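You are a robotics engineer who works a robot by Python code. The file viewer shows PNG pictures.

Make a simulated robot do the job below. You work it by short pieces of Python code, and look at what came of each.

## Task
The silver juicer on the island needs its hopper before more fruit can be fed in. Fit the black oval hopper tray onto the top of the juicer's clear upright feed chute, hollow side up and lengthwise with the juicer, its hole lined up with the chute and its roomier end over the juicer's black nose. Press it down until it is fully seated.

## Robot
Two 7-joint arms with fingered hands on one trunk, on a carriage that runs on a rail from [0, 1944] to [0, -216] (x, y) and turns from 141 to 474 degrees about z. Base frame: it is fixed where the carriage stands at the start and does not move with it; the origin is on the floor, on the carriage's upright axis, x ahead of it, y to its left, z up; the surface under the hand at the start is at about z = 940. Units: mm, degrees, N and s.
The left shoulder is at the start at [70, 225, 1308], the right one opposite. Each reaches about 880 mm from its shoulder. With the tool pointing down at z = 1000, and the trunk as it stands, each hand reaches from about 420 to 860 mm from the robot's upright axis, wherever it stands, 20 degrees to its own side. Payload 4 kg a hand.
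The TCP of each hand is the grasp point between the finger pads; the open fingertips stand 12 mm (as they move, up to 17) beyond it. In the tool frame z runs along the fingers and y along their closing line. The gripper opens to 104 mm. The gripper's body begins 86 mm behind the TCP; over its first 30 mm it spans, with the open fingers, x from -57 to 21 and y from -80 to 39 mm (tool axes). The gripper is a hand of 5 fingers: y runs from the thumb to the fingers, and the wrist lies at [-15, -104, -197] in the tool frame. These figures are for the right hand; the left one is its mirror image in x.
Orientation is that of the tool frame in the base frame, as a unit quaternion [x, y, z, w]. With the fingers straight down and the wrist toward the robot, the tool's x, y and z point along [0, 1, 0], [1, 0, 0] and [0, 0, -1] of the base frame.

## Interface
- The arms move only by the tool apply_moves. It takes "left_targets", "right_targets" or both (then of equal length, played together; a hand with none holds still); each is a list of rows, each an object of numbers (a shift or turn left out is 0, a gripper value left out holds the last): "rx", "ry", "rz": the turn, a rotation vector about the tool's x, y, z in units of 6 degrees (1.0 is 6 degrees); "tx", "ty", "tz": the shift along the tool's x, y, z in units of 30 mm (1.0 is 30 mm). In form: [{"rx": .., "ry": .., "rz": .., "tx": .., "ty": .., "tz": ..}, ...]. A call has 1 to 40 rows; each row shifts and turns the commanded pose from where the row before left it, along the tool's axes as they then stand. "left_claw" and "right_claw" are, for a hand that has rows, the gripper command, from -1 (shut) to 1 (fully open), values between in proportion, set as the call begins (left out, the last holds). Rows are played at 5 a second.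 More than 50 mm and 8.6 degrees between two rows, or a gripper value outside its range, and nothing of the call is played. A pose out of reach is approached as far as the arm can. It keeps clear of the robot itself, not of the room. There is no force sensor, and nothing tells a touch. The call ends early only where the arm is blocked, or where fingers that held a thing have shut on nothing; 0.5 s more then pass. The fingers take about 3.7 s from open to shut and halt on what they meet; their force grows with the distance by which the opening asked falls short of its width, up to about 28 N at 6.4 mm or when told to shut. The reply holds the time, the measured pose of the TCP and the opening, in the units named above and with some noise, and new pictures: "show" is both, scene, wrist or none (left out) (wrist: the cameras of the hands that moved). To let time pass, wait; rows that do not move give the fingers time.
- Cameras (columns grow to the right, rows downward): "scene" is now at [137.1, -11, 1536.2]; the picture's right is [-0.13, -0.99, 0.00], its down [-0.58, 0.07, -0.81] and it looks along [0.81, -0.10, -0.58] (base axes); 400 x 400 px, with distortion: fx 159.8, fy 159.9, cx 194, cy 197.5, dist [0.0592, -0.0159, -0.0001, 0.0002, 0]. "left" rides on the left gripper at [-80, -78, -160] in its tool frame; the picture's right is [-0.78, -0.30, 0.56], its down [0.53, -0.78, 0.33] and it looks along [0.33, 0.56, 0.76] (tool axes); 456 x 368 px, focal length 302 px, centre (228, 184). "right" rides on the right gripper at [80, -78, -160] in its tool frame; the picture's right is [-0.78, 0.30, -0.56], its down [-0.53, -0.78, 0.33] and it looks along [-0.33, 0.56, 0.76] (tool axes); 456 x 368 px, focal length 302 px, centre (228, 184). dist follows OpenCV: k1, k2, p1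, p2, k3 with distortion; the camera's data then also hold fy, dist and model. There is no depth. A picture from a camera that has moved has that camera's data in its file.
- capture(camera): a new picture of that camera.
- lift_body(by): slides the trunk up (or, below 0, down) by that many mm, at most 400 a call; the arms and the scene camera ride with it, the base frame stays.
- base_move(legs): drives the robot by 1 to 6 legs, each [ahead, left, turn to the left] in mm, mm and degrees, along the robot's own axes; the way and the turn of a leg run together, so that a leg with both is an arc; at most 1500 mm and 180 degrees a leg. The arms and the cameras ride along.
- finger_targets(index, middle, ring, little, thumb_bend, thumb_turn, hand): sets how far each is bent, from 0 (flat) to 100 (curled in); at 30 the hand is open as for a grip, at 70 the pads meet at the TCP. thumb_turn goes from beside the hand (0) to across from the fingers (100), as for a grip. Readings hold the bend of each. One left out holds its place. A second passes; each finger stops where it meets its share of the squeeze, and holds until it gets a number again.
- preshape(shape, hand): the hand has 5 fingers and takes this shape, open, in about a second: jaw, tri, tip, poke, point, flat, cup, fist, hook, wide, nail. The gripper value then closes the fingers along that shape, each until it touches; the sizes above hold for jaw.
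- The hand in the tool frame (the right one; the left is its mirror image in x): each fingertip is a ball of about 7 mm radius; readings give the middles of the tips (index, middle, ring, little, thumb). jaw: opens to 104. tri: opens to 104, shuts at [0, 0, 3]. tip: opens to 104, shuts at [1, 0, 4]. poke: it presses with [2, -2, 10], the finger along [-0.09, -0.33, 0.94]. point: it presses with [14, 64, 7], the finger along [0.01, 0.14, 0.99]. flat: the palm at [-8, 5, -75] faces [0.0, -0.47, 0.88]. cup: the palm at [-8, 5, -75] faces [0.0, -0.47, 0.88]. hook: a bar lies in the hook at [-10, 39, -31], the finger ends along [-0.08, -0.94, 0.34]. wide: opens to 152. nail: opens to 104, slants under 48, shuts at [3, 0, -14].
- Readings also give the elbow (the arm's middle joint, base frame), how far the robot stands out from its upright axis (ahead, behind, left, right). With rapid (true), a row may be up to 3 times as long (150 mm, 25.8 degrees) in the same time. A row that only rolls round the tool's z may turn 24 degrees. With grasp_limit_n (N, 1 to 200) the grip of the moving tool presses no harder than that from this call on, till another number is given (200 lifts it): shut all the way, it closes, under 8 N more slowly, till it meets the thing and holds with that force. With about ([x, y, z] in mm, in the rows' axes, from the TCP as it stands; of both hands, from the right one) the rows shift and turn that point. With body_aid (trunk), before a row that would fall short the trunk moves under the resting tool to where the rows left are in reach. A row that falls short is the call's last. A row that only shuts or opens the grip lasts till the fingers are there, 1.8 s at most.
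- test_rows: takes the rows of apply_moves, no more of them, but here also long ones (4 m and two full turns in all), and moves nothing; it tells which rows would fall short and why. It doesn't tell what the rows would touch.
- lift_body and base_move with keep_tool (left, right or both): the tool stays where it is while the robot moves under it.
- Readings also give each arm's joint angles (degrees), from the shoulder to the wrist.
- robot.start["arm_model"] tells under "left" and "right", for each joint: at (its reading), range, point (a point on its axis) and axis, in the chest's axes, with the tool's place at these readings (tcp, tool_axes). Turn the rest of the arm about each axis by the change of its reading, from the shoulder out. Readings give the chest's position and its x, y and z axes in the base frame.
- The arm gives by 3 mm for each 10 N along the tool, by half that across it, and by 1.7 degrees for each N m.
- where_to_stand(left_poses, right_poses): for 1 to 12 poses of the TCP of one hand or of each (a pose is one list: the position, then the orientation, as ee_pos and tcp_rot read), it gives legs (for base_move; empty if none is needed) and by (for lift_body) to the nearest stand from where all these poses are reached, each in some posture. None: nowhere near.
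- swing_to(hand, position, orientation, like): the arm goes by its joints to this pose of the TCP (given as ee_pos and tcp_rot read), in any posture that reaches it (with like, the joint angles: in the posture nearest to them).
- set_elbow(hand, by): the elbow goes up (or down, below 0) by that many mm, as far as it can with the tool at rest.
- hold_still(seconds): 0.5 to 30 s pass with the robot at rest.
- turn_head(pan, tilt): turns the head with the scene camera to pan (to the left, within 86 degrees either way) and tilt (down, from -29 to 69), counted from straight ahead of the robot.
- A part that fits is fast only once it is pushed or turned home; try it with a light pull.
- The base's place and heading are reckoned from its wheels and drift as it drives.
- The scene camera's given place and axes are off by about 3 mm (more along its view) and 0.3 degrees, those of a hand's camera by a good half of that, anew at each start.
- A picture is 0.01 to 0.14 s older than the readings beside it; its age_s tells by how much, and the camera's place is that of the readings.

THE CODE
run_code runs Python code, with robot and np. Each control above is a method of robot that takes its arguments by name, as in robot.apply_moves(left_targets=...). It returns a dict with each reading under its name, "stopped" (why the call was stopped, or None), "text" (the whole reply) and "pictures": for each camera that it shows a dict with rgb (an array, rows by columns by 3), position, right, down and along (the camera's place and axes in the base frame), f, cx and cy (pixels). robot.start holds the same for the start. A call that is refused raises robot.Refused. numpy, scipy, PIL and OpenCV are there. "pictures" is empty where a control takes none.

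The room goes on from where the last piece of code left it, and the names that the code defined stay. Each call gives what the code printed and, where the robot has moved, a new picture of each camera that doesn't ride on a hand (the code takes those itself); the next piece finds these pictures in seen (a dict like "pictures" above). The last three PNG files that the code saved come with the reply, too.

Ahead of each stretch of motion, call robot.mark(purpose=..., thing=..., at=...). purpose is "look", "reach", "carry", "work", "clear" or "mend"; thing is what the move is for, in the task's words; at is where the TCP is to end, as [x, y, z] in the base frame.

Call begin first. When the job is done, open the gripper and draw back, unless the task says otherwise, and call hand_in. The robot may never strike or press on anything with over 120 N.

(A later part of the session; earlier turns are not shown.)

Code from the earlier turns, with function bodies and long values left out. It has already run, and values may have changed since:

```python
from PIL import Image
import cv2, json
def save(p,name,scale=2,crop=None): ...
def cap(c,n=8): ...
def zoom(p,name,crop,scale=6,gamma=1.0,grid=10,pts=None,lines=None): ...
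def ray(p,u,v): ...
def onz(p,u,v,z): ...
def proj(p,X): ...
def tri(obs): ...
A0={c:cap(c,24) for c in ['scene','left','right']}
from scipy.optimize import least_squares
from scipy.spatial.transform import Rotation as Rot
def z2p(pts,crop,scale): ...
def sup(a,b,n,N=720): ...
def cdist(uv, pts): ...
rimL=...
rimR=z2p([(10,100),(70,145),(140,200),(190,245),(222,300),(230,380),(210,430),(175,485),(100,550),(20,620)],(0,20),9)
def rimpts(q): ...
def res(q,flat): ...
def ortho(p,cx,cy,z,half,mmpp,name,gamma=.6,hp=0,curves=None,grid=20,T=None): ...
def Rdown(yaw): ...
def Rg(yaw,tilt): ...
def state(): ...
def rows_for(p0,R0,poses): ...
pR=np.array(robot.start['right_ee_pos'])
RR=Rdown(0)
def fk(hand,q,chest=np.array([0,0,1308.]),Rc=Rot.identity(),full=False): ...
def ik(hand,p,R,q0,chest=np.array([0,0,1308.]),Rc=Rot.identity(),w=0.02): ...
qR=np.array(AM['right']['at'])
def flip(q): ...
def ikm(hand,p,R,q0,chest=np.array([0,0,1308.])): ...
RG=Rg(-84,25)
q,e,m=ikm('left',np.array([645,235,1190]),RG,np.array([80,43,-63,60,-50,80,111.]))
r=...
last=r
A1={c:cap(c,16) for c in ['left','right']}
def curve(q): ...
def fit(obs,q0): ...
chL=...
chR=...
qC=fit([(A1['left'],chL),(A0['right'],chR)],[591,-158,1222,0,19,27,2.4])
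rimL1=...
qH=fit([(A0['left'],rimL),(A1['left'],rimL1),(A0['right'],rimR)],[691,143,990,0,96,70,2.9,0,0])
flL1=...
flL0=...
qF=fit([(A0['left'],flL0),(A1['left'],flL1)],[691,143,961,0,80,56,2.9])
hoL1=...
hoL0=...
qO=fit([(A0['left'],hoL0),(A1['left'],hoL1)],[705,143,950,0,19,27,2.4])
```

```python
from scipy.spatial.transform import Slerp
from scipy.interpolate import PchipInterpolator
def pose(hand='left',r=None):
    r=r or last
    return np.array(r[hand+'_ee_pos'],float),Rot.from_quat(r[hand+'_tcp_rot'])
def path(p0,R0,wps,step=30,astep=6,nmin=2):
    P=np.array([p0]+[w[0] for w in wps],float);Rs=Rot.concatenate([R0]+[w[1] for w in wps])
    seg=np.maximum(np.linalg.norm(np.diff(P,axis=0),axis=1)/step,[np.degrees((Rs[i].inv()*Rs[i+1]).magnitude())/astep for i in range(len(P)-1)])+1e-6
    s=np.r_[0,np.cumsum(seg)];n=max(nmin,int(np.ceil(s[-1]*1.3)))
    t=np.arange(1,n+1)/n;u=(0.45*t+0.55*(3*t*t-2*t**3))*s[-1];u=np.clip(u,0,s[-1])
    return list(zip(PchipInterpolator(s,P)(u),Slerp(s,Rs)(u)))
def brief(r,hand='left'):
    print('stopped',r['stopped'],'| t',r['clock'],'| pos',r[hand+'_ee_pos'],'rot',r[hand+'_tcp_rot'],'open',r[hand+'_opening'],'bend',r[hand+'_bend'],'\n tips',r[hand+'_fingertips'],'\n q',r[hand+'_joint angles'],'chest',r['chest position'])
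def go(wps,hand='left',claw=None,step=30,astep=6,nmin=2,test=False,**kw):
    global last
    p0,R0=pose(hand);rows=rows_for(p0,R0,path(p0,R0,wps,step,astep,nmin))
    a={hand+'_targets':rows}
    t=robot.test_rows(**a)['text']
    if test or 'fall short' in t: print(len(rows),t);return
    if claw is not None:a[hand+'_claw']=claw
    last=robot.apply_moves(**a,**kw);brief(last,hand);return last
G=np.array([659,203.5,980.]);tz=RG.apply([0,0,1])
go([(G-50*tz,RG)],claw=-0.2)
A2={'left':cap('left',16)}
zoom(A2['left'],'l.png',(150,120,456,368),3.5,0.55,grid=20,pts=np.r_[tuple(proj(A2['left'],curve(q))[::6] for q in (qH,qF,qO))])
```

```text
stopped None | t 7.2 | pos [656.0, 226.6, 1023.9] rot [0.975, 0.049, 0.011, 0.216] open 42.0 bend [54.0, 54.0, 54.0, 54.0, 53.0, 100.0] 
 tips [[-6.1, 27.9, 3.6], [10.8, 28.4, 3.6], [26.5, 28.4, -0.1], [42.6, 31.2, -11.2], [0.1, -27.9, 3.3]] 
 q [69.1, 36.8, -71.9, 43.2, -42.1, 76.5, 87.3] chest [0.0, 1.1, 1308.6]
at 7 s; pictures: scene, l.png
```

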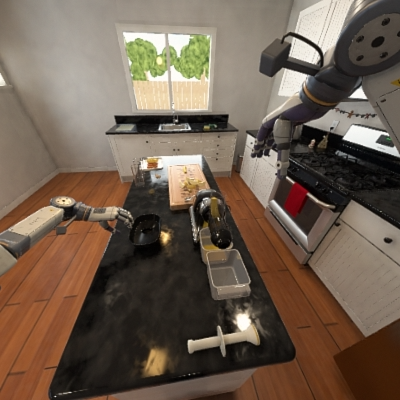

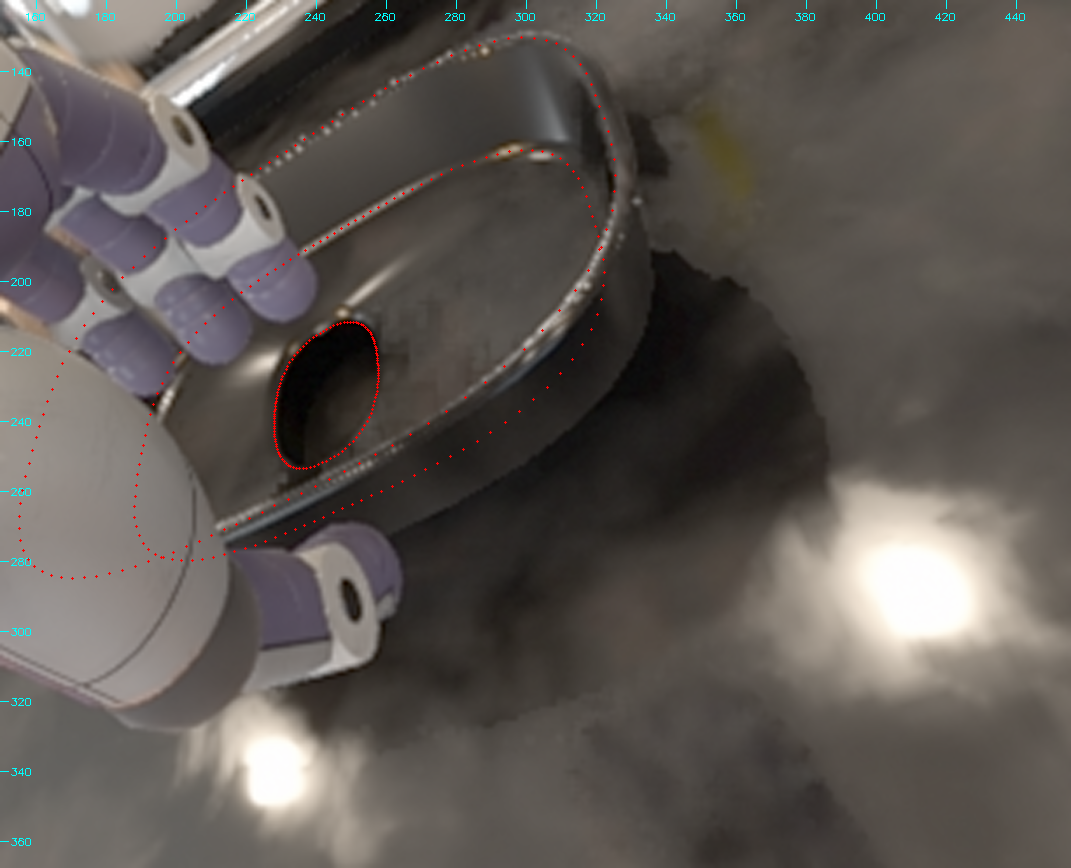

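```python
rimL2=z2p([(258,175),(300,145),(370,100),(440,60),(500,40),(540,34),(580,52),(607,105),(624,160),(618,215),(595,268),(570,305),(530,345),(490,385),(420,435),(350,470),(280,503),(225,532)],(150,120),3.5)
flL2=z2p([(165,405),(182,360),(310,248),(380,205),(450,170),(512,150),(545,155),(580,178)],(150,120),3.5)
hoL2=z2p([(275,420),(280,380),(300,350),(325,330),(350,320),(372,335),(379,370),(372,410),(350,445),(320,465),(295,470),(279,452)],(150,120),3.5)
obL2=z2p([(400,532),(480,497),(560,445),(620,385),(648,320),(653,260)],(150,120),3.5)
obL1=z2p([(400,826),(500,808),(600,783),(700,752),(800,710),(880,660),(930,600),(955,530)],(236,215),6)
qH=fit([(A0['left'],rimL),(A1['left'],rimL1),(A2['left'],rimL2)],qH)
qF=fit([(A0['left'],flL0),(A1['left'],flL1),(A2['left'],flL2)],np.r_[qF[:7],0,0])
qO=fit([(A0['left'],hoL0),(A1['left'],hoL1),(A2['left'],hoL2)],qO)
s=least_squares(lambda v:np.concatenate([cdist(proj(p,curve([qH[0],qH[1],v[0],qH[3],v[1],v[2],qH[6]])),pts) for p,pts in [(A1['left'],obL1),(A2['left'],obL2)]]),[965,82,57]);print(s.x,np.std(s.fun))
zoom(A2['left'],'l.png',(200,120,350,290),6,0.55,grid=10,pts=np.r_[tuple(proj(A2['left'],curve(q))[::6] for q in (qH,qF,qO))])
```

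```text
[688.75 142.51 993.67  -0.02  97.87  69.29   2.89   0.56  -0.68] rms 0.8
[688.53 143.   963.17  -0.84  80.13  55.26   2.98   2.4   -4.5 ] rms 0.69
[700.96 142.04 956.56   1.14  18.86  25.94   2.41] rms 0.51
[958.16  87.92  59.86] 0.4766580526562484
at 7 s; pictures: l.png
```

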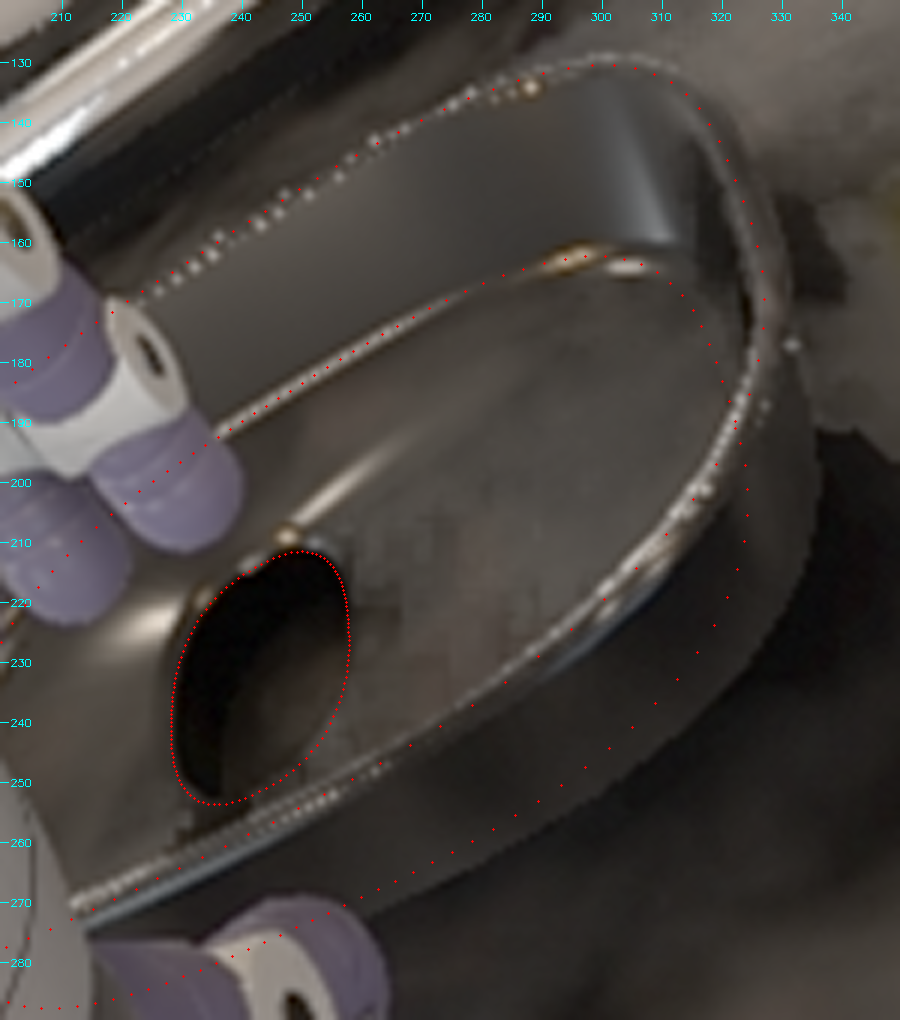

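```python
CMD={'left':[np.array([655.9,225.7,1025.4]),RG],'right':[np.array([462.3,-222.3,1388.9]),Rdown(0)]}
def go(wps,hand='left',claw=None,step=30,astep=6,nmin=2,test=False,extra=0,**kw):
    global last
    p0,R0=CMD[hand];ps=path(p0,R0,wps,step,astep,nmin);rows=rows_for(p0,R0,ps+[ps[-1]]*extra)
    a={hand+'_targets':rows}
    t=robot.test_rows(**a)['text']
    if test or 'fall short' in t: print(len(rows),t);return
    if claw is not None:a[hand+'_claw']=claw
    last=robot.apply_moves(**a,**kw);brief(last,hand)
    CMD[hand]=[np.array(wps[-1][0],float),wps[-1][1]]
    p,R=pose(hand);print(' err',p-CMD[hand][0],np.degrees((R*CMD[hand][1].inv()).as_rotvec()))
    if last['stopped']: print(last['text'])
    return last
RG=Rg(-84.5,22);G=np.array([659,205.0,980.5])
go([(G,RG)],claw=-0.5,step=15)
last=robot.apply_moves(left_targets=[{'tx':0}]*3,left_claw=-1);brief(last)
A3={'left':cap('left',16)}
zoom(A3['left'],'l.png',(130,40,400,330),3.5,0.55,grid=20,pts=np.r_[tuple(proj(A3['left'],curve(q))[::6] for q in (qH,qO))])
```

```text
stopped None | t 8.5 | pos [659.5, 206.5, 981.3] rot [0.98, 0.046, 0.011, 0.193] open 25.0 bend [61.0, 60.0, 60.0, 60.0, 61.0, 100.0] 
 tips [[-5.3, 18.2, 3.6], [11.2, 19.7, 3.7], [26.3, 20.8, -0.2], [41.9, 22.7, -12.1], [-0.2, -19.6, 3.6]] 
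 q [67.0, 32.5, -73.4, 39.6, -44.1, 74.0, 84.8] chest [0.2, 0.9, 1308.6]
 err [0.5 1.5 0.8] [-0.27 -0.24 -0.08]
stopped None | t 10.4 | pos [659.2, 206.5, 981.6] rot [0.98, 0.045, 0.011, 0.193] open 0.1 bend [69.0, 71.0, 71.0, 71.0, 72.0, 100.0] 
 tips [[-5.9, 6.9, 4.5], [11.2, 4.8, 2.7], [28.2, 2.8, -0.1], [42.1, 6.3, -13.2], [-1.2, -4.8, 3.2]] 
 q [67.0, 32.5, -73.4, 39.7, -44.1, 74.0, 84.8] chest [-0.1, 1.0, 1308.5]
at 10 s; pictures: scene, l.png
```

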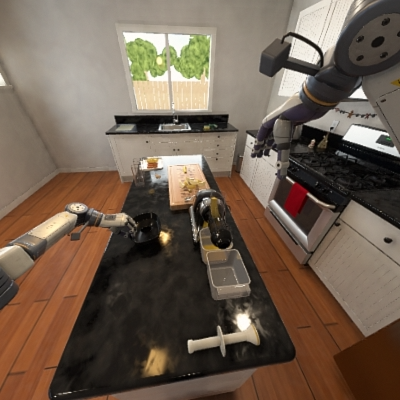

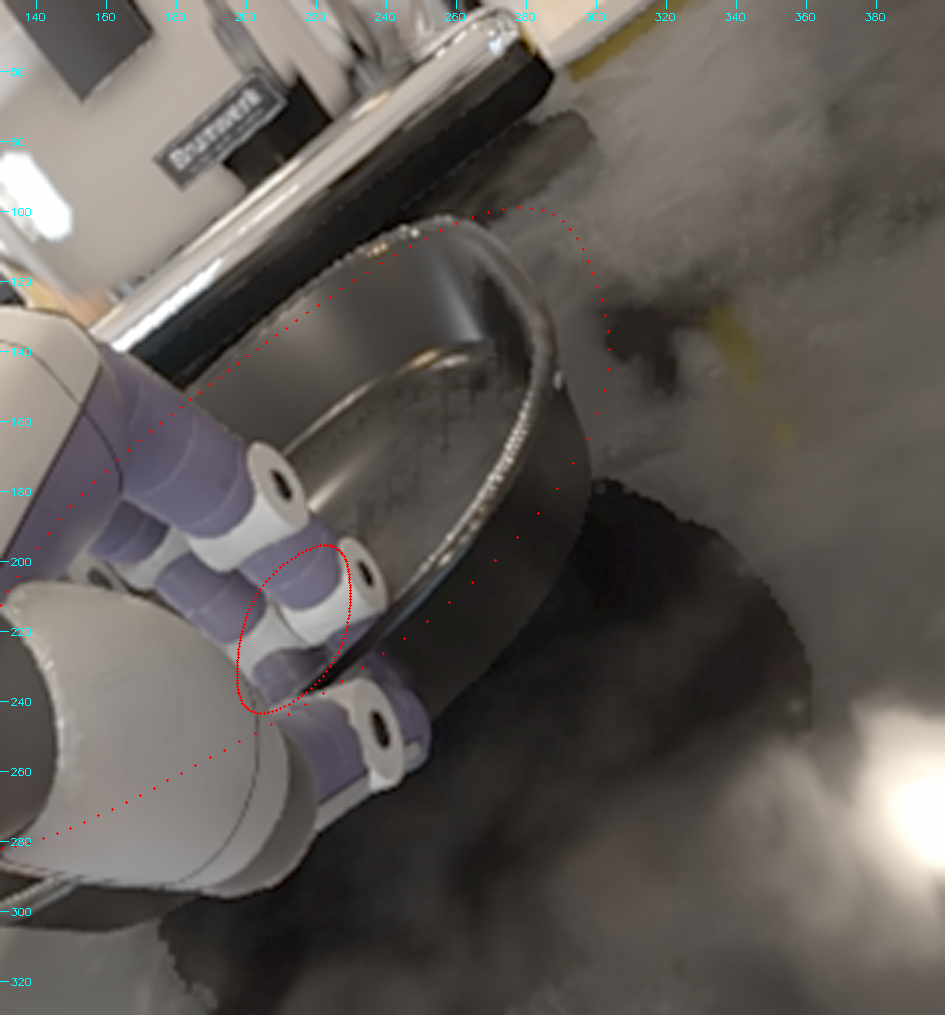

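```python
HS=dict(a=97.5,b=69.4,n=2.9)
RIM=sup(HS['a'],HS['b'],HS['n'])
HOLE=sup(18.86,25.94,2.41)+[12.6,0,-37.1]
FLOOR=sup(78.5,54.5,3.0)+[0,0,-26.3]
def T6(v): return Rot.from_euler('ZYX',v[3:6],degrees=True),np.array(v[:3])
def ap(v,X): R,t=T6(v);return R.apply(X)+t
def fitpose(obs,v0):
    s=least_squares(lambda v:np.concatenate([cdist(proj(p,ap(v,C)),pts) for p,C,pts in obs]),v0)
    cov=np.linalg.pinv(s.jac.T@s.jac)
    print('pose',s.x,'rms',np.std(s.fun).round(2),'sd',np.sqrt(np.diag(cov)));return s.x
rimL3=z2p([(195,382),(260,320),(330,265),(400,230),(445,220),(490,245),(525,290),(542,345),(530,410),(500,470),(460,530),(420,580),(390,610),(320,675),(5,900),(90,872)],(130,40),3.5)
flL3=z2p([(290,445),(340,405),(390,370),(430,355),(470,355)],(130,40),3.5)
v3=fitpose([(A3['left'],RIM,rimL3),(A3['left'],FLOOR,flL3)],[695,148,994,10,0,0])
robot.mark(purpose="carry",thing="black oval hopper tray",at=[550,-96,1250])
go([(G+[0,0,50],RG),(np.array([620,150,1290.]),Rot.from_euler('z',-v3[3],degrees=True)*RG)],step=25)
A4={c:cap(c,16) for c in ['left','right','scene']}
save(A4['left'],'l.png',2);save(A4['right'],'r.png',2);zoom(A4['scene'],'s.png',(60,120,260,260),5,0.6,grid=20)
```

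```text
pose [702.05 142.36 992.57  11.44   3.12  -2.87] rms 0.92 sd [0.81 3.06 2.06 1.2  0.48 0.45]
stopped None | t 14.3 | pos [619.4, 149.7, 1290.0] rot [0.98, -0.051, -0.01, 0.19] open 3.1 bend [68.0, 70.0, 71.0, 71.0, 67.0, 100.0] 
 tips [[-7.9, 6.9, 5.0], [11.9, 5.2, 4.3], [27.9, 3.1, 0.3], [41.6, 6.7, -11.9], [0.9, -4.2, -0.7]] 
 q [93.9, 34.4, -71.4, 55.0, -43.3, 88.6, 113.0] chest [0.1, 1.0, 1308.5]
 err [-0.6 -0.3  0. ] [ 0.06  0.01 -0.02]
at 14 s; pictures: scene, l.png, r.png, s.png
```

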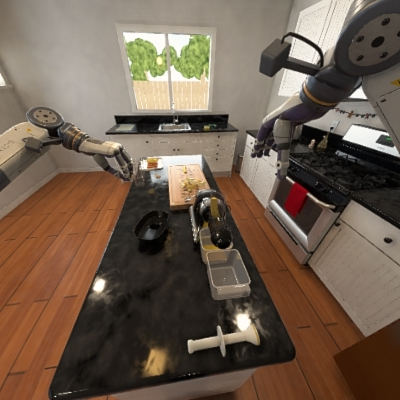

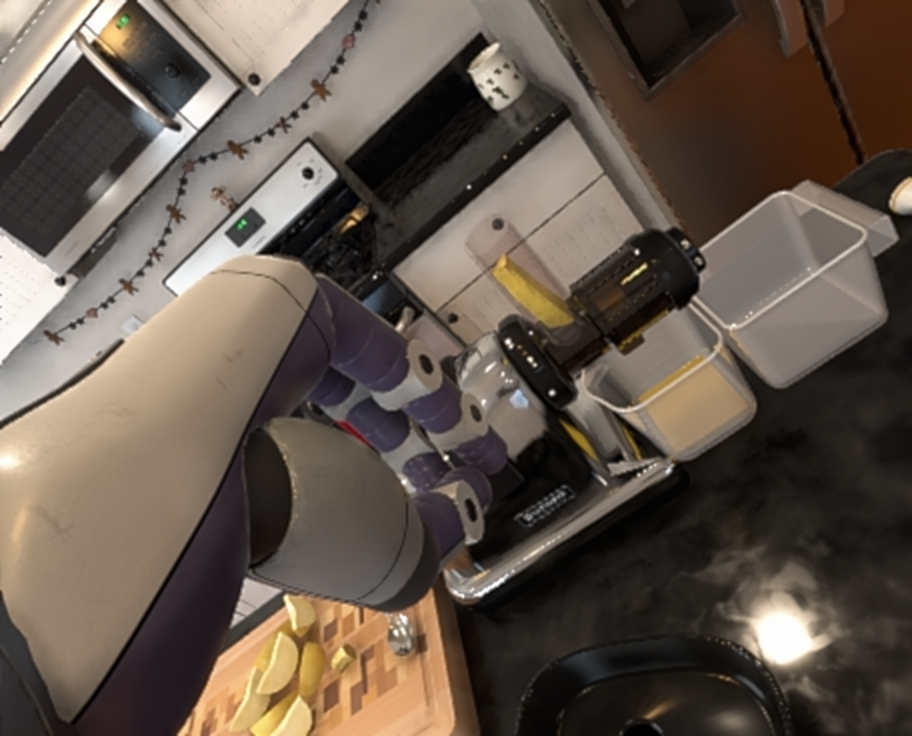

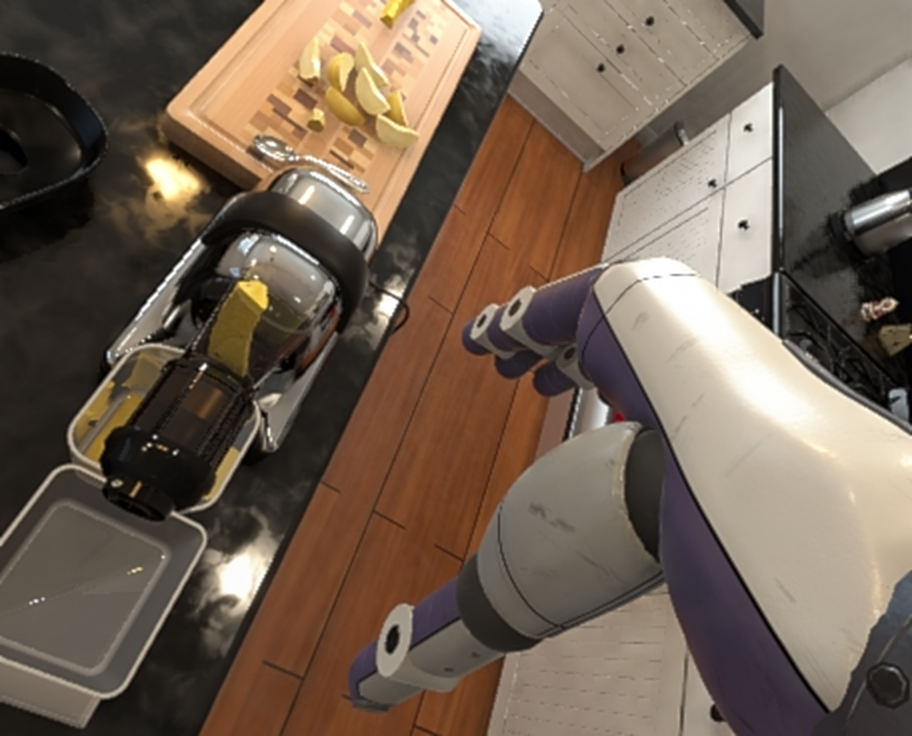

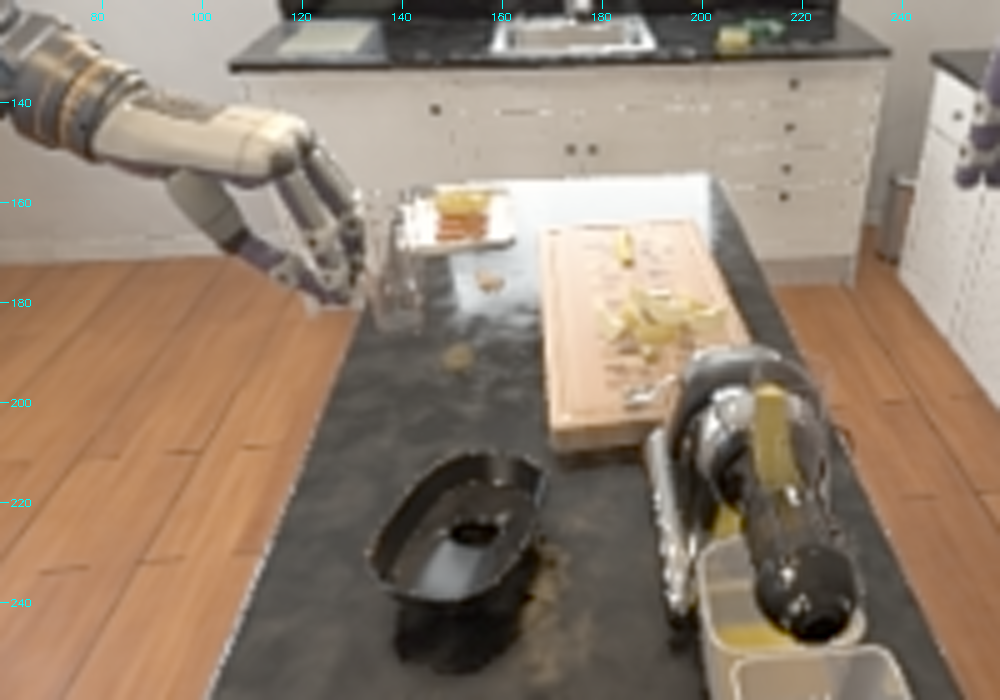

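```python
zoom(A4['left'],'l.png',(250,305,405,368),7,0.5,grid=10)
zoom(A4['right'],'r.png',(0,15,70,135),9,0.45,grid=10)
zoom(A4['scene'],'s.png',(125,200,180,260),16,0.5,grid=10)
```

```text
at 14 s; pictures: l.png, r.png, s.png
```

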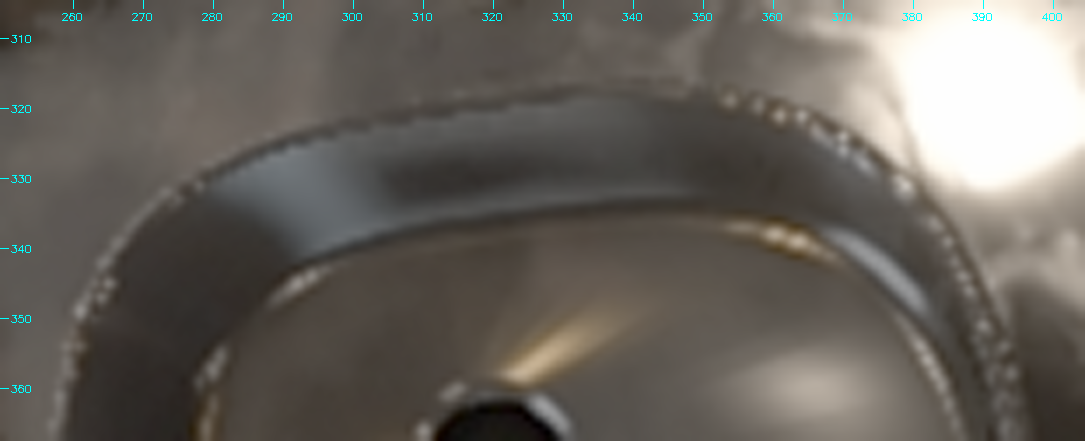

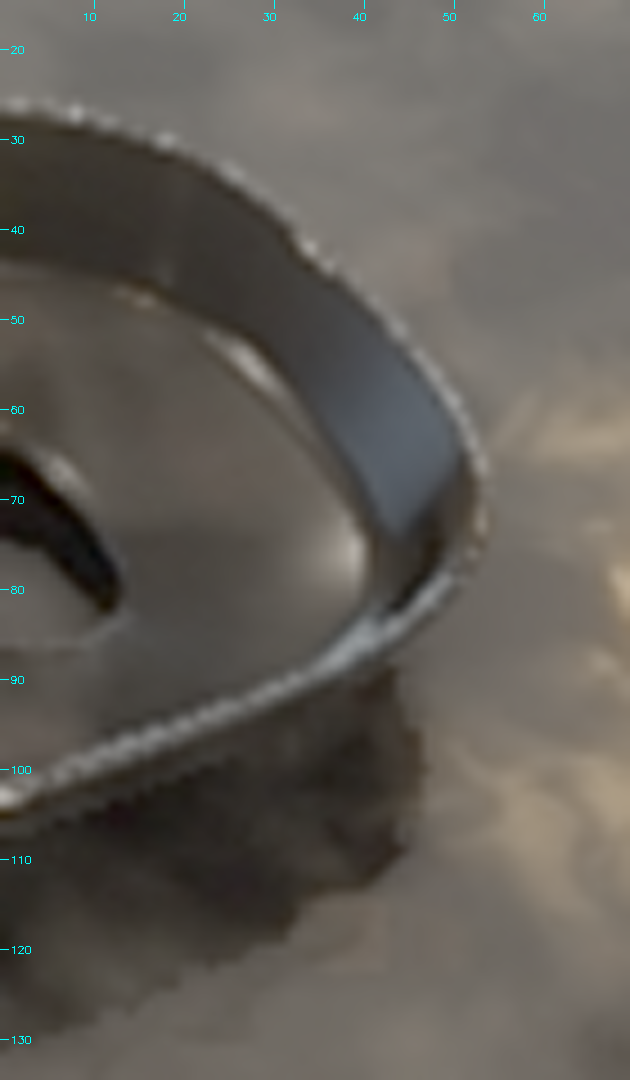

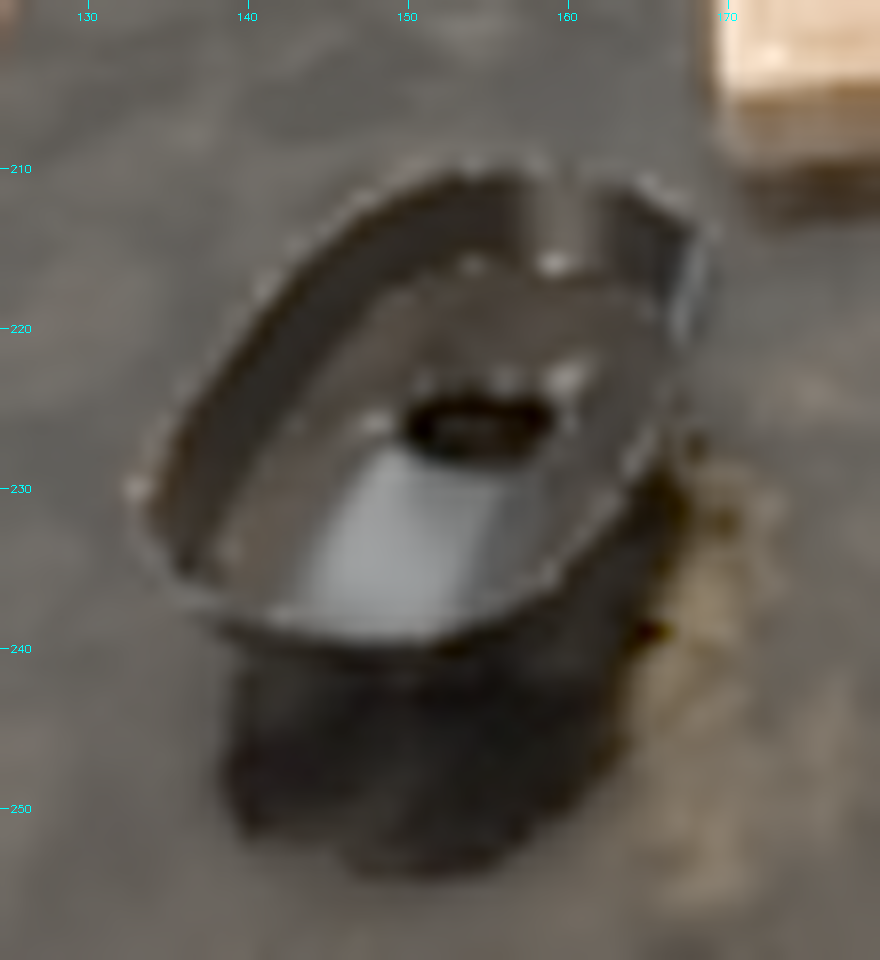

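```python
rL=z2p([(58,425),(70,360),(82,310),(105,265),(172,198),(230,162),(300,135),(400,112),(500,97),(600,85),(690,92),(760,105),(840,140),(903,185),(945,235),(982,310),(1010,400)],(250,305),7)
rR=z2p([(15,107),(77,113),(165,141),(235,176),(308,247),(395,326),(450,397),(478,470),(472,540),(430,600),(350,650),(250,703),(130,750),(10,797)],(0,15),9)
rS=z2p([(135,488),(185,395),(265,288),(360,200),(470,168),(570,172),(645,183),(700,240),(682,320),(637,460),(600,520),(545,577),(440,632),(330,632),(200,602)],(125,200),16)
hR=z2p([(10,445),(55,480),(100,540),(122,595),(100,637),(40,648)],(0,15),9)
hL=z2p([(432,435),(460,405),(500,396),(540,408),(563,435)],(250,305),7)
v4=fitpose([(A4['left'],RIM,rL),(A4['right'],RIM,rR),(A4['scene'],RIM,rS),(A4['right'],HOLE,hR),(A4['left'],HOLE,hL)],[715,115,994,-20,0,0])
zoom(A4['right'],'r.png',(0,15,70,135),9,0.45,grid=10,pts=proj(A4['right'],ap(v4,np.r_[RIM,HOLE,FLOOR]))[::5])
def toolpt(p,pos,R,u,v,x):
    o=R.inv().apply(p['position']-pos);d=R.inv().apply(ray(p,u,v));return o+d*(x-o[0])/d[0]
p0=np.array(robot.start['left_ee_pos'])
for nm,u,v,x in [('MCP',152,148,-16),('PIP',197.5,151,-14),('DIP',215.5,161,-13.5),('thIP',261.5,321,-9),('thMCP',222,305,-10)]:
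    print('open104',nm,toolpt(A0['left'],p0,Rdown(0),u,v,x))
for nm,uv,x in [('PIP',(181,130),-14),('DIP',(262,205),-13.5),('thIP',(351,600),-9)]:
    u,v=z2p([uv],(150,120),3.5)[0];print('open42',nm,toolpt(A0['left'],p0,Rdown(0),u,v,x))
for nm,uv,x in [('PIP',(281,485),-14),('DIP',(365,575),-13.5),('thIP',(380,730),-9)]:
    u,v=z2p([uv],(130,40),3.5)[0];print('shut',nm,toolpt(A0['left'],p0,Rdown(0),u,v,x))
zoom(A1['scene'],'s.png',(30,150,140,220),9,0.6,grid=10)
zoom(A3['left'],'l.png',(170,160,290,290),8,0.55,grid=10)
```

```text
pose [712.98 113.66 990.63 -19.56   0.55  -0.69] rms 0.62 sd [0.47 0.41 0.94 0.78 0.58 0.76]
open104 MCP [-16.    22.93 -80.8 ]
open104 PIP [-14.    48.79 -35.76]
open104 DIP [-13.5   51.97 -14.59]
open104 thIP [ -9.   -52.3  -19.18]
open104 thMCP [-10.   -45.84 -50.71]
open42 PIP [-14.    45.18 -33.33]
open42 DIP [-13.5   38.45 -10.64]
open42 thIP [ -9.   -37.54 -20.46]
shut PIP [-14.    28.53 -31.72]
shut DIP [-13.5   17.24 -11.  ]
shut thIP [ -9.   -12.58 -16.89]
at 14 s; pictures: r.png, s.png, l.png
```

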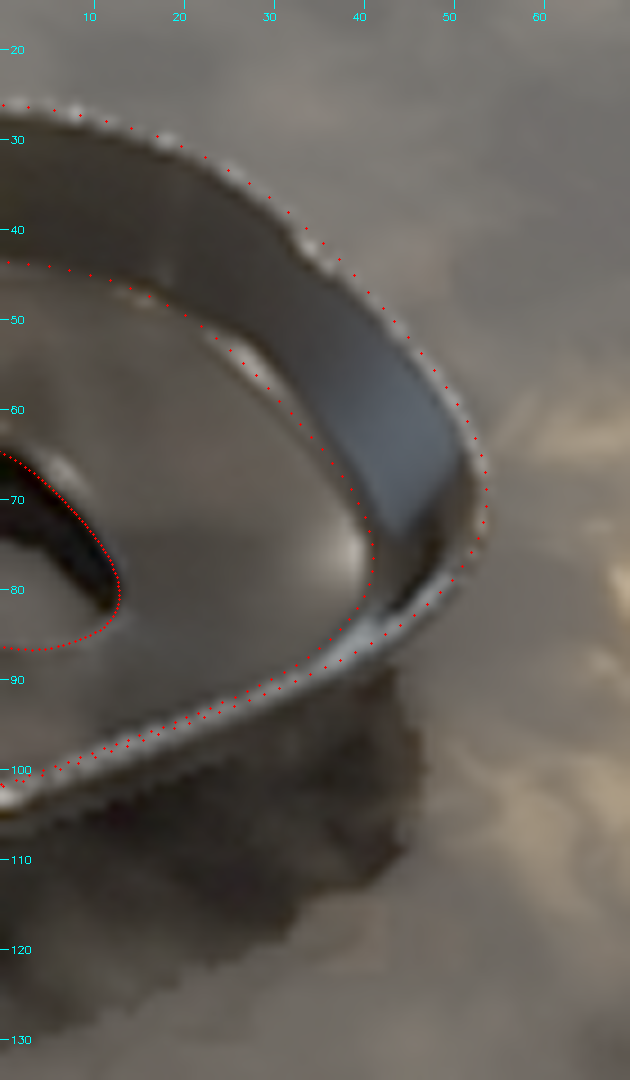

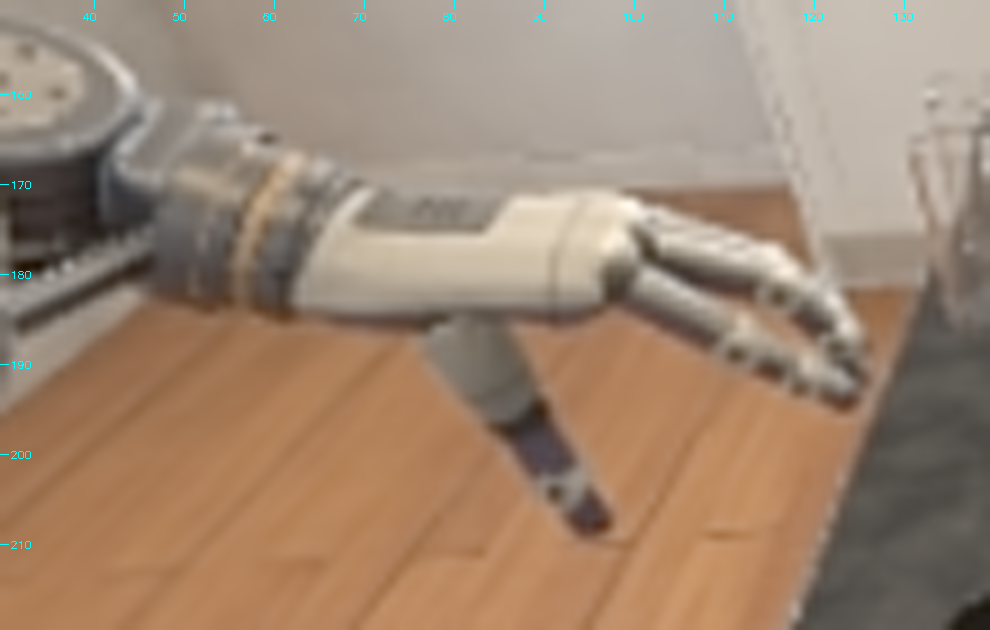

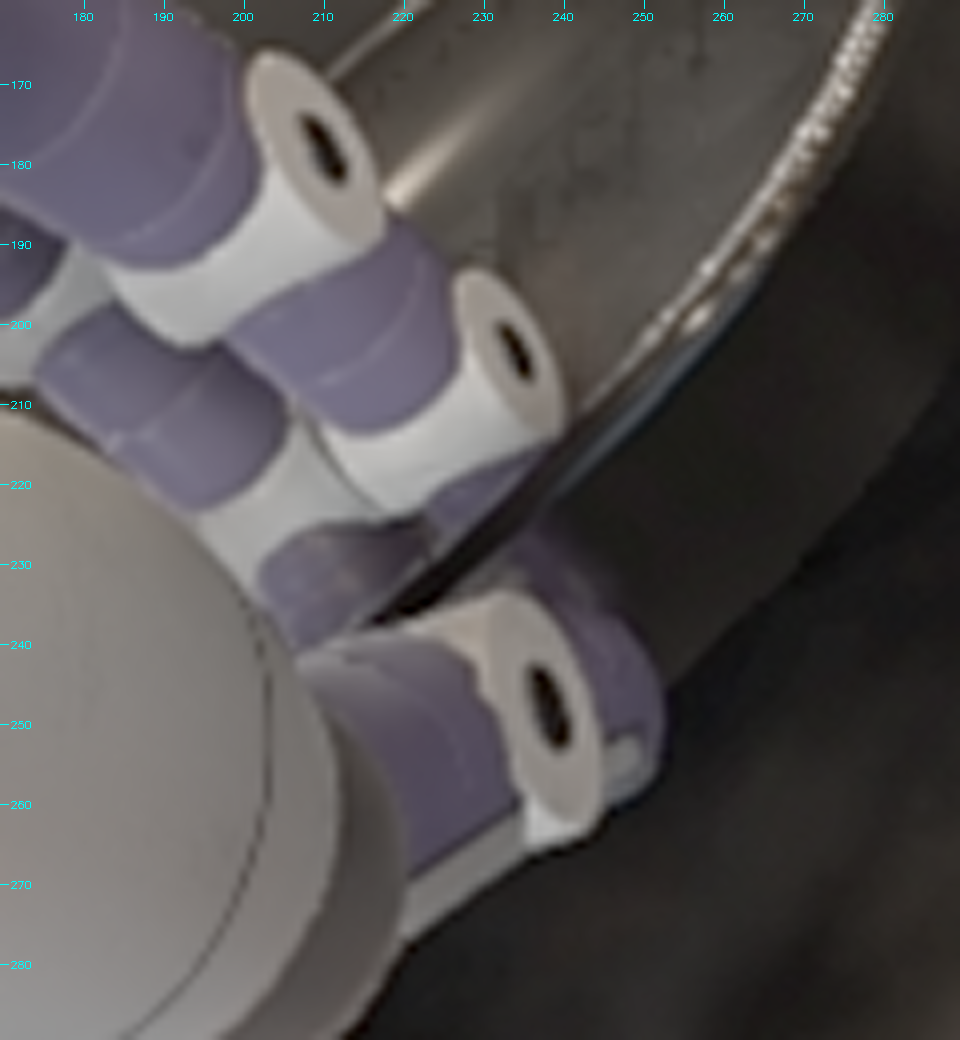

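```python
def samp(p,W):
    uv=proj(p,W.reshape(-1,3)).reshape(W.shape[0],W.shape[1],2).astype(np.float32)
    return cv2.remap(p['rgbf'].astype(np.float32).mean(2),uv[...,0],uv[...,1],cv2.INTER_LINEAR,borderValue=np.nan)
def sweep(pa,pb,x0,x1,y0,y1):
    out=[]
    for z in np.arange(915,960,1.):
        X,Y=np.meshgrid(np.arange(x0,x1,1.),np.arange(y0,y1,1.));W=np.dstack([X,Y,0*X+z])
        a,b=[np.log(samp(p,W)+5) for p in (pa,pb)]
        a,b=[cv2.GaussianBlur(i,(0,0),1.5)-cv2.GaussianBlur(i,(0,0),5) for i in (a,b)]
        m=np.isfinite(a)&np.isfinite(b)
        out.append((np.corrcoef(a[m],b[m])[0,1] if m.sum()>100 else 0,z))
    return max(out)
for nm,pa,pb in [('01',A0['left'],A1['left']),('02',A0['left'],A2['left']),('12',A1['left'],A2['left']),('24',A2['left'],A4['left']),('34',A3['left'],A4['left']),('04',A0['left'],A4['left'])]:
    print(nm,sweep(pa,pb,470,560,40,130),sweep(pa,pb,470,560,130,230),sweep(pa,pb,500,600,-30,40))
print('lr',sweep(A0['left'],A0['right'],700,850,-30,40))
yawH=v4[3]
R1=Rg(-90+yawH,8)
for turn in (-20,-25,-30):
    Rc=Rot.from_euler('z',turn,degrees=True);q=np.array(last['left_joint angles'])
    for P,R in [([711,72,1060],R1),([711,72,957],R1),([640,0,1270],Rg(-90,8)),([591,-203,1270],Rg(-90,8)),([591,-203,1225],Rg(-90,8)),([591,-159,1235],Rg(-90,0))]:
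        q,e,m=ikm('left',Rc.inv().apply(P),Rc.inv()*R,q);print(turn,P,q.round(),e,m)
go([(np.array([591,-203,1275.]),Rg(-90,8)),(np.array([591,-203,1225.]),Rg(-90,8))],test=True)
zoom(A4['left'],'l.png',(220,95,300,175),12,1,grid=5)
```

```text
01 (np.float64(0.46335204485747833), np.float64(917.0)) (0, np.float64(959.0)) (0, np.float64(959.0))
02 (np.float64(0.5686517722816141), np.float64(940.0)) (np.float64(0.8019212410040572), np.float64(941.0)) (0, np.float64(959.0))
12 (np.float64(0.5098150598025187), np.float64(935.0)) (0, np.float64(959.0)) (np.float64(0.2050957681621207), np.float64(941.0))
24 (np.float64(0.31320633012842136), np.float64(935.0)) (0, np.float64(959.0)) (np.float64(0.07388759418180535), np.float64(915.0))
34 (np.float64(0.1771758215404122), np.float64(925.0)) (0, np.float64(959.0)) (np.float64(0.11201121542853834), np.float64(932.0))
04 (0, np.float64(959.0)) (0, np.float64(959.0)) (0, np.float64(959.0))
lr (np.float64(0.41136125582534944), np.float64(943.0))
-20 [711, 72, 1060] [  90.   40. -108.   42.  -31.   81.   83.] 0.0 34.4
-20 [711, 72, 957] [  78.   33. -106.   29.  -29.   79.   73.] 0.0 27.0
-20 [640, 0, 1270] [ 117.   50. -108.   79.  -42.   64.  131.] 0.0 39.0
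-20 [591, -203, 1270] [ 120.   24. -116.   74.  -35.   48.  143.] 0.0 29.4
-20 [591, -203, 1225] [ 116.   25. -116.   77.  -38.   43.  143.] 0.0 29.5
-20 [591, -159, 1235] [ 120.   27. -117.   78.  -42.   52.  146.] 0.0 26.3
-25 [711, 72, 1060] [ 86.  51. -96.  50. -41.  80.  87.] 0.0 34.8
-25 [711, 72, 957] [ 75.  45. -95.  40. -38.  77.  77.] 0.0 38.0
-25 [640, 0, 1270] [112.  59. -98.  84. -50.  68. 137.] 0.0 34.9
-25 [591, -203, 1270] [ 123.   32. -118.   80.  -38.   46.  146.] 0.0 26.0
-25 [591, -203, 1225] [ 119.   33. -118.   83.  -41.   42.  146.] 0.0 26.1
-25 [591, -159, 1235] [ 122.   35. -119.   84.  -45.   51.  149.] 0.0 22.8
-30 [711, 72, 1060] [ 81.  60. -88.  56. -45.  80.  90.] 0.0 34.9
-30 [711, 72, 957] [ 70.  54. -88.  47. -42.  75.  79.] 0.0 39.7
-30 [640, 0, 1270] [ 121.   67. -107.   88.  -49.   67.  137.] 0.0 34.7
-30 [591, -203, 1270] [ 125.   39. -119.   86.  -42.   46.  150.] 0.0 22.3
-30 [591, -203, 1225] [ 121.   41. -120.   89.  -45.   41.  150.] 0.0 22.3
-30 [591, -159, 1235] [ 124.   43. -119.   89.  -50.   52.  153.] 0.0 19.0
18 every row is in reach
left fingertips at the last pose, as now bent (base frame): [[583.0, -211.0, 1221.0], [603.0, -209.0, 1221.0], [619.0, -206.0, 1225.0], [633.0, -207.0, 1237.0], [592.0, -199.0, 1225.0]]
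at 14 s; pictures: scene, l.png
```

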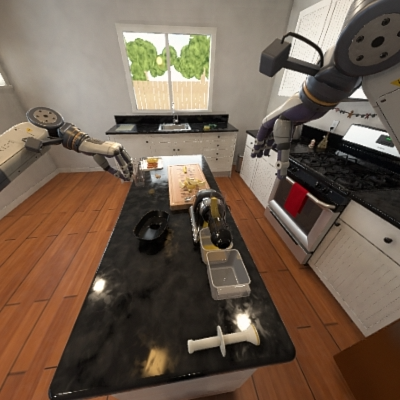

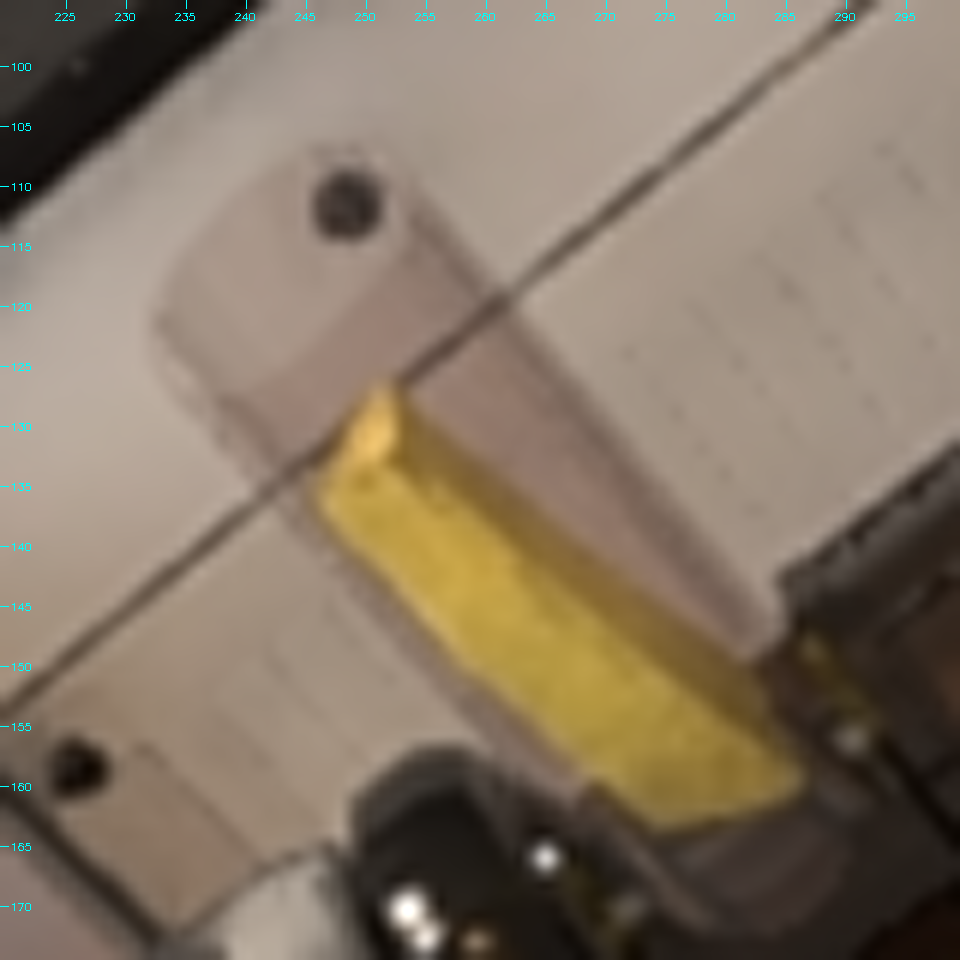

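```python
Rc=Rot.from_euler('z',-22,degrees=True)
q,e=ik('right',Rc.inv().apply(pR),Rc.inv()*RR,qR);print(q,e)
robot.mark(purpose="mend",thing="black oval hopper tray",at=[711,68,958])
last=robot.base_move(legs=[[0,0,-22]],keep_tool='both');print(last['text'])
A5={c:cap(c,12) for c in ['left','right','scene']}
for c in ['left','right']:
    print(c,A5[c]['position']-A4[c]['position'],100*(A5[c]['along']-A4[c]['along']))
    Image.fromarray(np.dstack([A4[c]['rgb'][...,1],A5[c]['rgb'][...,1],A5[c]['rgb'][...,1]])).resize((912,736)).save(c+'.png')
```

```text
[ 103.78   22.53  -56.73   96.7  -102.61  103.77 -131.75] 0.004736201758134626
clock: 18.1
left_ee_pos: [622.2, 147.4, 1290.3]
left_tcp_rot: [0.98, -0.054, -0.01, 0.189]
left_opening: 0.2
left_shape: jaw
left_bend: [70.0, 71.0, 71.0, 71.0, 69.0, 100.0]
left_fingertips: [[-5.4, 2.8, 3.7], [11.0, 2.9, 4.6], [27.3, 2.3, 0.4], [42.3, 5.3, -12.5], [0.8, -6.9, 1.3]]
left_joint angles: [89.6, 72.5, -67.0, 78.0, -41.5, 85.3, 119.4]
left_elbow: [386.0, 435.4, 1315.2]
right_ee_pos: [461.9, -223.5, 1387.7]
right_tcp_rot: [0.711, 0.704, 0.0, -0.001]
right_opening: 103.8
right_shape: jaw
right_bend: [30.0, 30.0, 30.0, 30.0, 30.0, 97.0]
right_fingertips: [[6.5, 58.5, 3.1], [-10.6, 59.1, 3.4], [-27.7, 58.8, -0.1], [-42.9, 57.1, -18.4], [-0.4, -59.3, 2.4]]
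right_joint angles: [103.9, 22.6, -57.1, 96.6, -102.4, 103.5, -131.4]
right_elbow: [219.3, -455.0, 1395.7]
trunk travel left (down, up): [-803.0, 137.0]
robot x, y, heading: [-4.1, 2.3, -22.2]
stands out: [591.0, 938.0, 2050.0, 451.0]
chest position: [0.2, 0.9, 1308.5]
chest axes: [[0.9252, -0.3794, -0.0001], [0.3794, 0.9252, 0.0002], [0.0, -0.0002, 1.0]]
head pan, tilt: [-7.2, 35.5]
left [ 1.4 -2.2  0.6] [-0.7  -0.16 -0.09]
right [ 0.1 -2.1 -0.2] [-0.41 -0.26 -0.19]
at 18 s; pictures: scene, left.png, right.png
```

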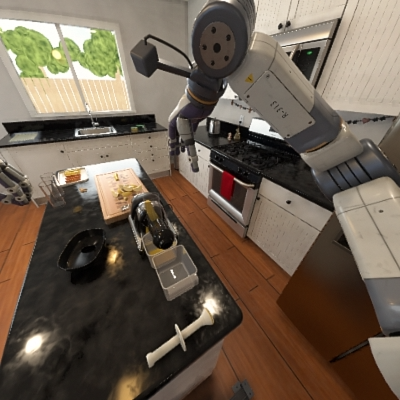

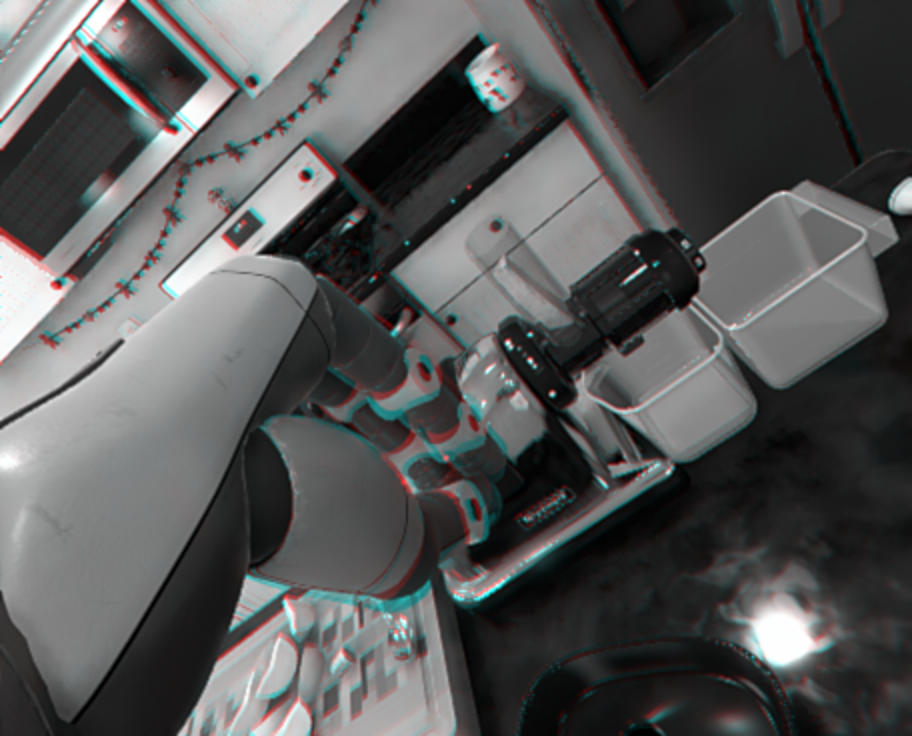

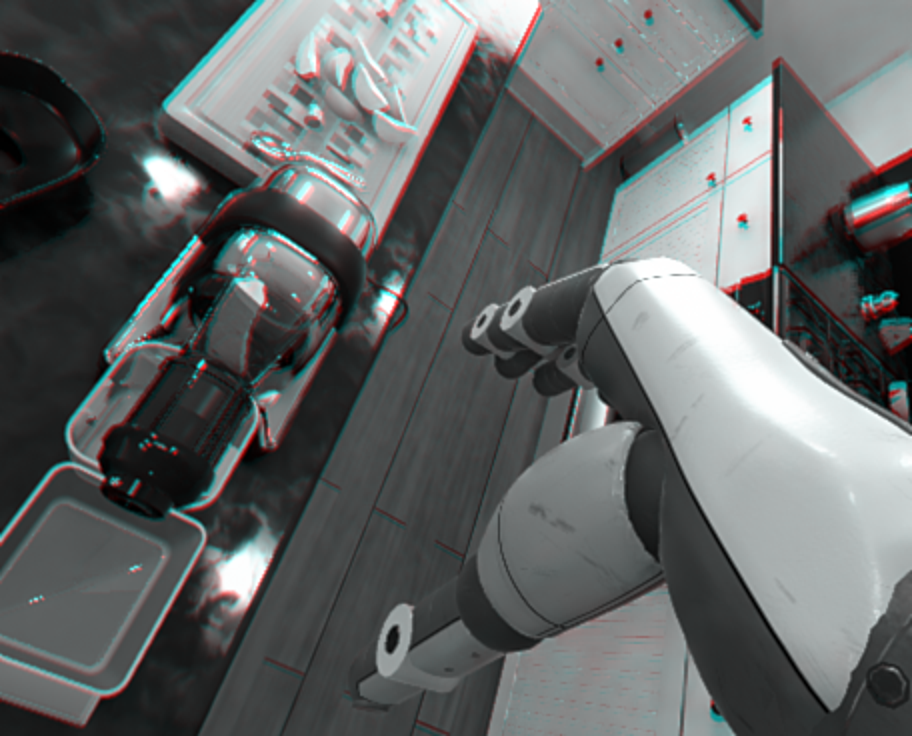

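```python
def shift(pa,pb,X,h=20):
    ua,ub=proj(pa,X)[0],proj(pb,X)[0]
    a=cv2.getRectSubPix(pa['rgbf'].astype(np.float32).mean(2),(2*h,2*h),tuple(map(float,ua)))
    b=cv2.getRectSubPix(pb['rgbf'].astype(np.float32).mean(2),(2*h,2*h),tuple(map(float,ub)))
    cc,W=cv2.findTransformECC(a,b,np.eye(2,3,dtype=np.float32),cv2.MOTION_TRANSLATION)
    return W[:,2],round(cc,2)
for X in ([595,-150,1170],[490,-157,1080],[904,-75,985]):
    print(X,shift(A4['right'],A5['right'],np.array(X)),shift(A4['left'],A5['left'],np.array(X)))
CMD['left']=list(pose('left'));CMD['right']=list(pose('right'))
vH=np.array([713,113.7,993.5,-19.6,0,0]);R1=Rg(-90+vH[3],8)
G=ap(vH,np.array([12.6,-46,-35.5]));print(G)
go([(G+[0,0,80],R1)],claw=70/52-1,step=32)
A6={c:cap(c,16) for c in ['left']}
zoom(A6['left'],'l.png',(130,130,430,368),3.6,0.55,grid=20,pts=proj(A6['left'],ap(vH,np.r_[RIM,HOLE,FLOOR]))[::6])
```

```text
[595, -150, 1170] (array([-0.2 , -0.27], dtype=float32), 0.99) (array([ 0.71, -0.85], dtype=float32), 0.99)
[490, -157, 1080] (array([-0.26, -0.39], dtype=float32), 0.97) (array([ 1.07, -0.8 ], dtype=float32), 0.99)
[904, -75, 985] (array([-0.13, -0.4 ], dtype=float32), 0.94) (array([ 0.49, -0.68], dtype=float32), 0.6)
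[709.44  66.14 958.  ]
stopped None | t 21.0 | pos [710.2, 65.1, 1038.9] rot [0.983, -0.172, -0.014, 0.069] open 70.2 bend [43.0, 43.0, 43.0, 43.0, 43.0, 99.0] 
 tips [[-5.9, 42.0, 3.9], [11.1, 42.3, 4.6], [28.1, 42.7, 0.1], [43.3, 44.0, -12.8], [0.5, -42.8, 3.3]] 
 q [75.3, 43.8, -75.7, 45.7, -55.1, 84.4, 89.3] chest [0.3, 1.0, 1308.6]
 err [ 0.76 -1.04  0.9 ] [ 0.01  0.23 -0.26]
at 21 s; pictures: scene, l.png
```

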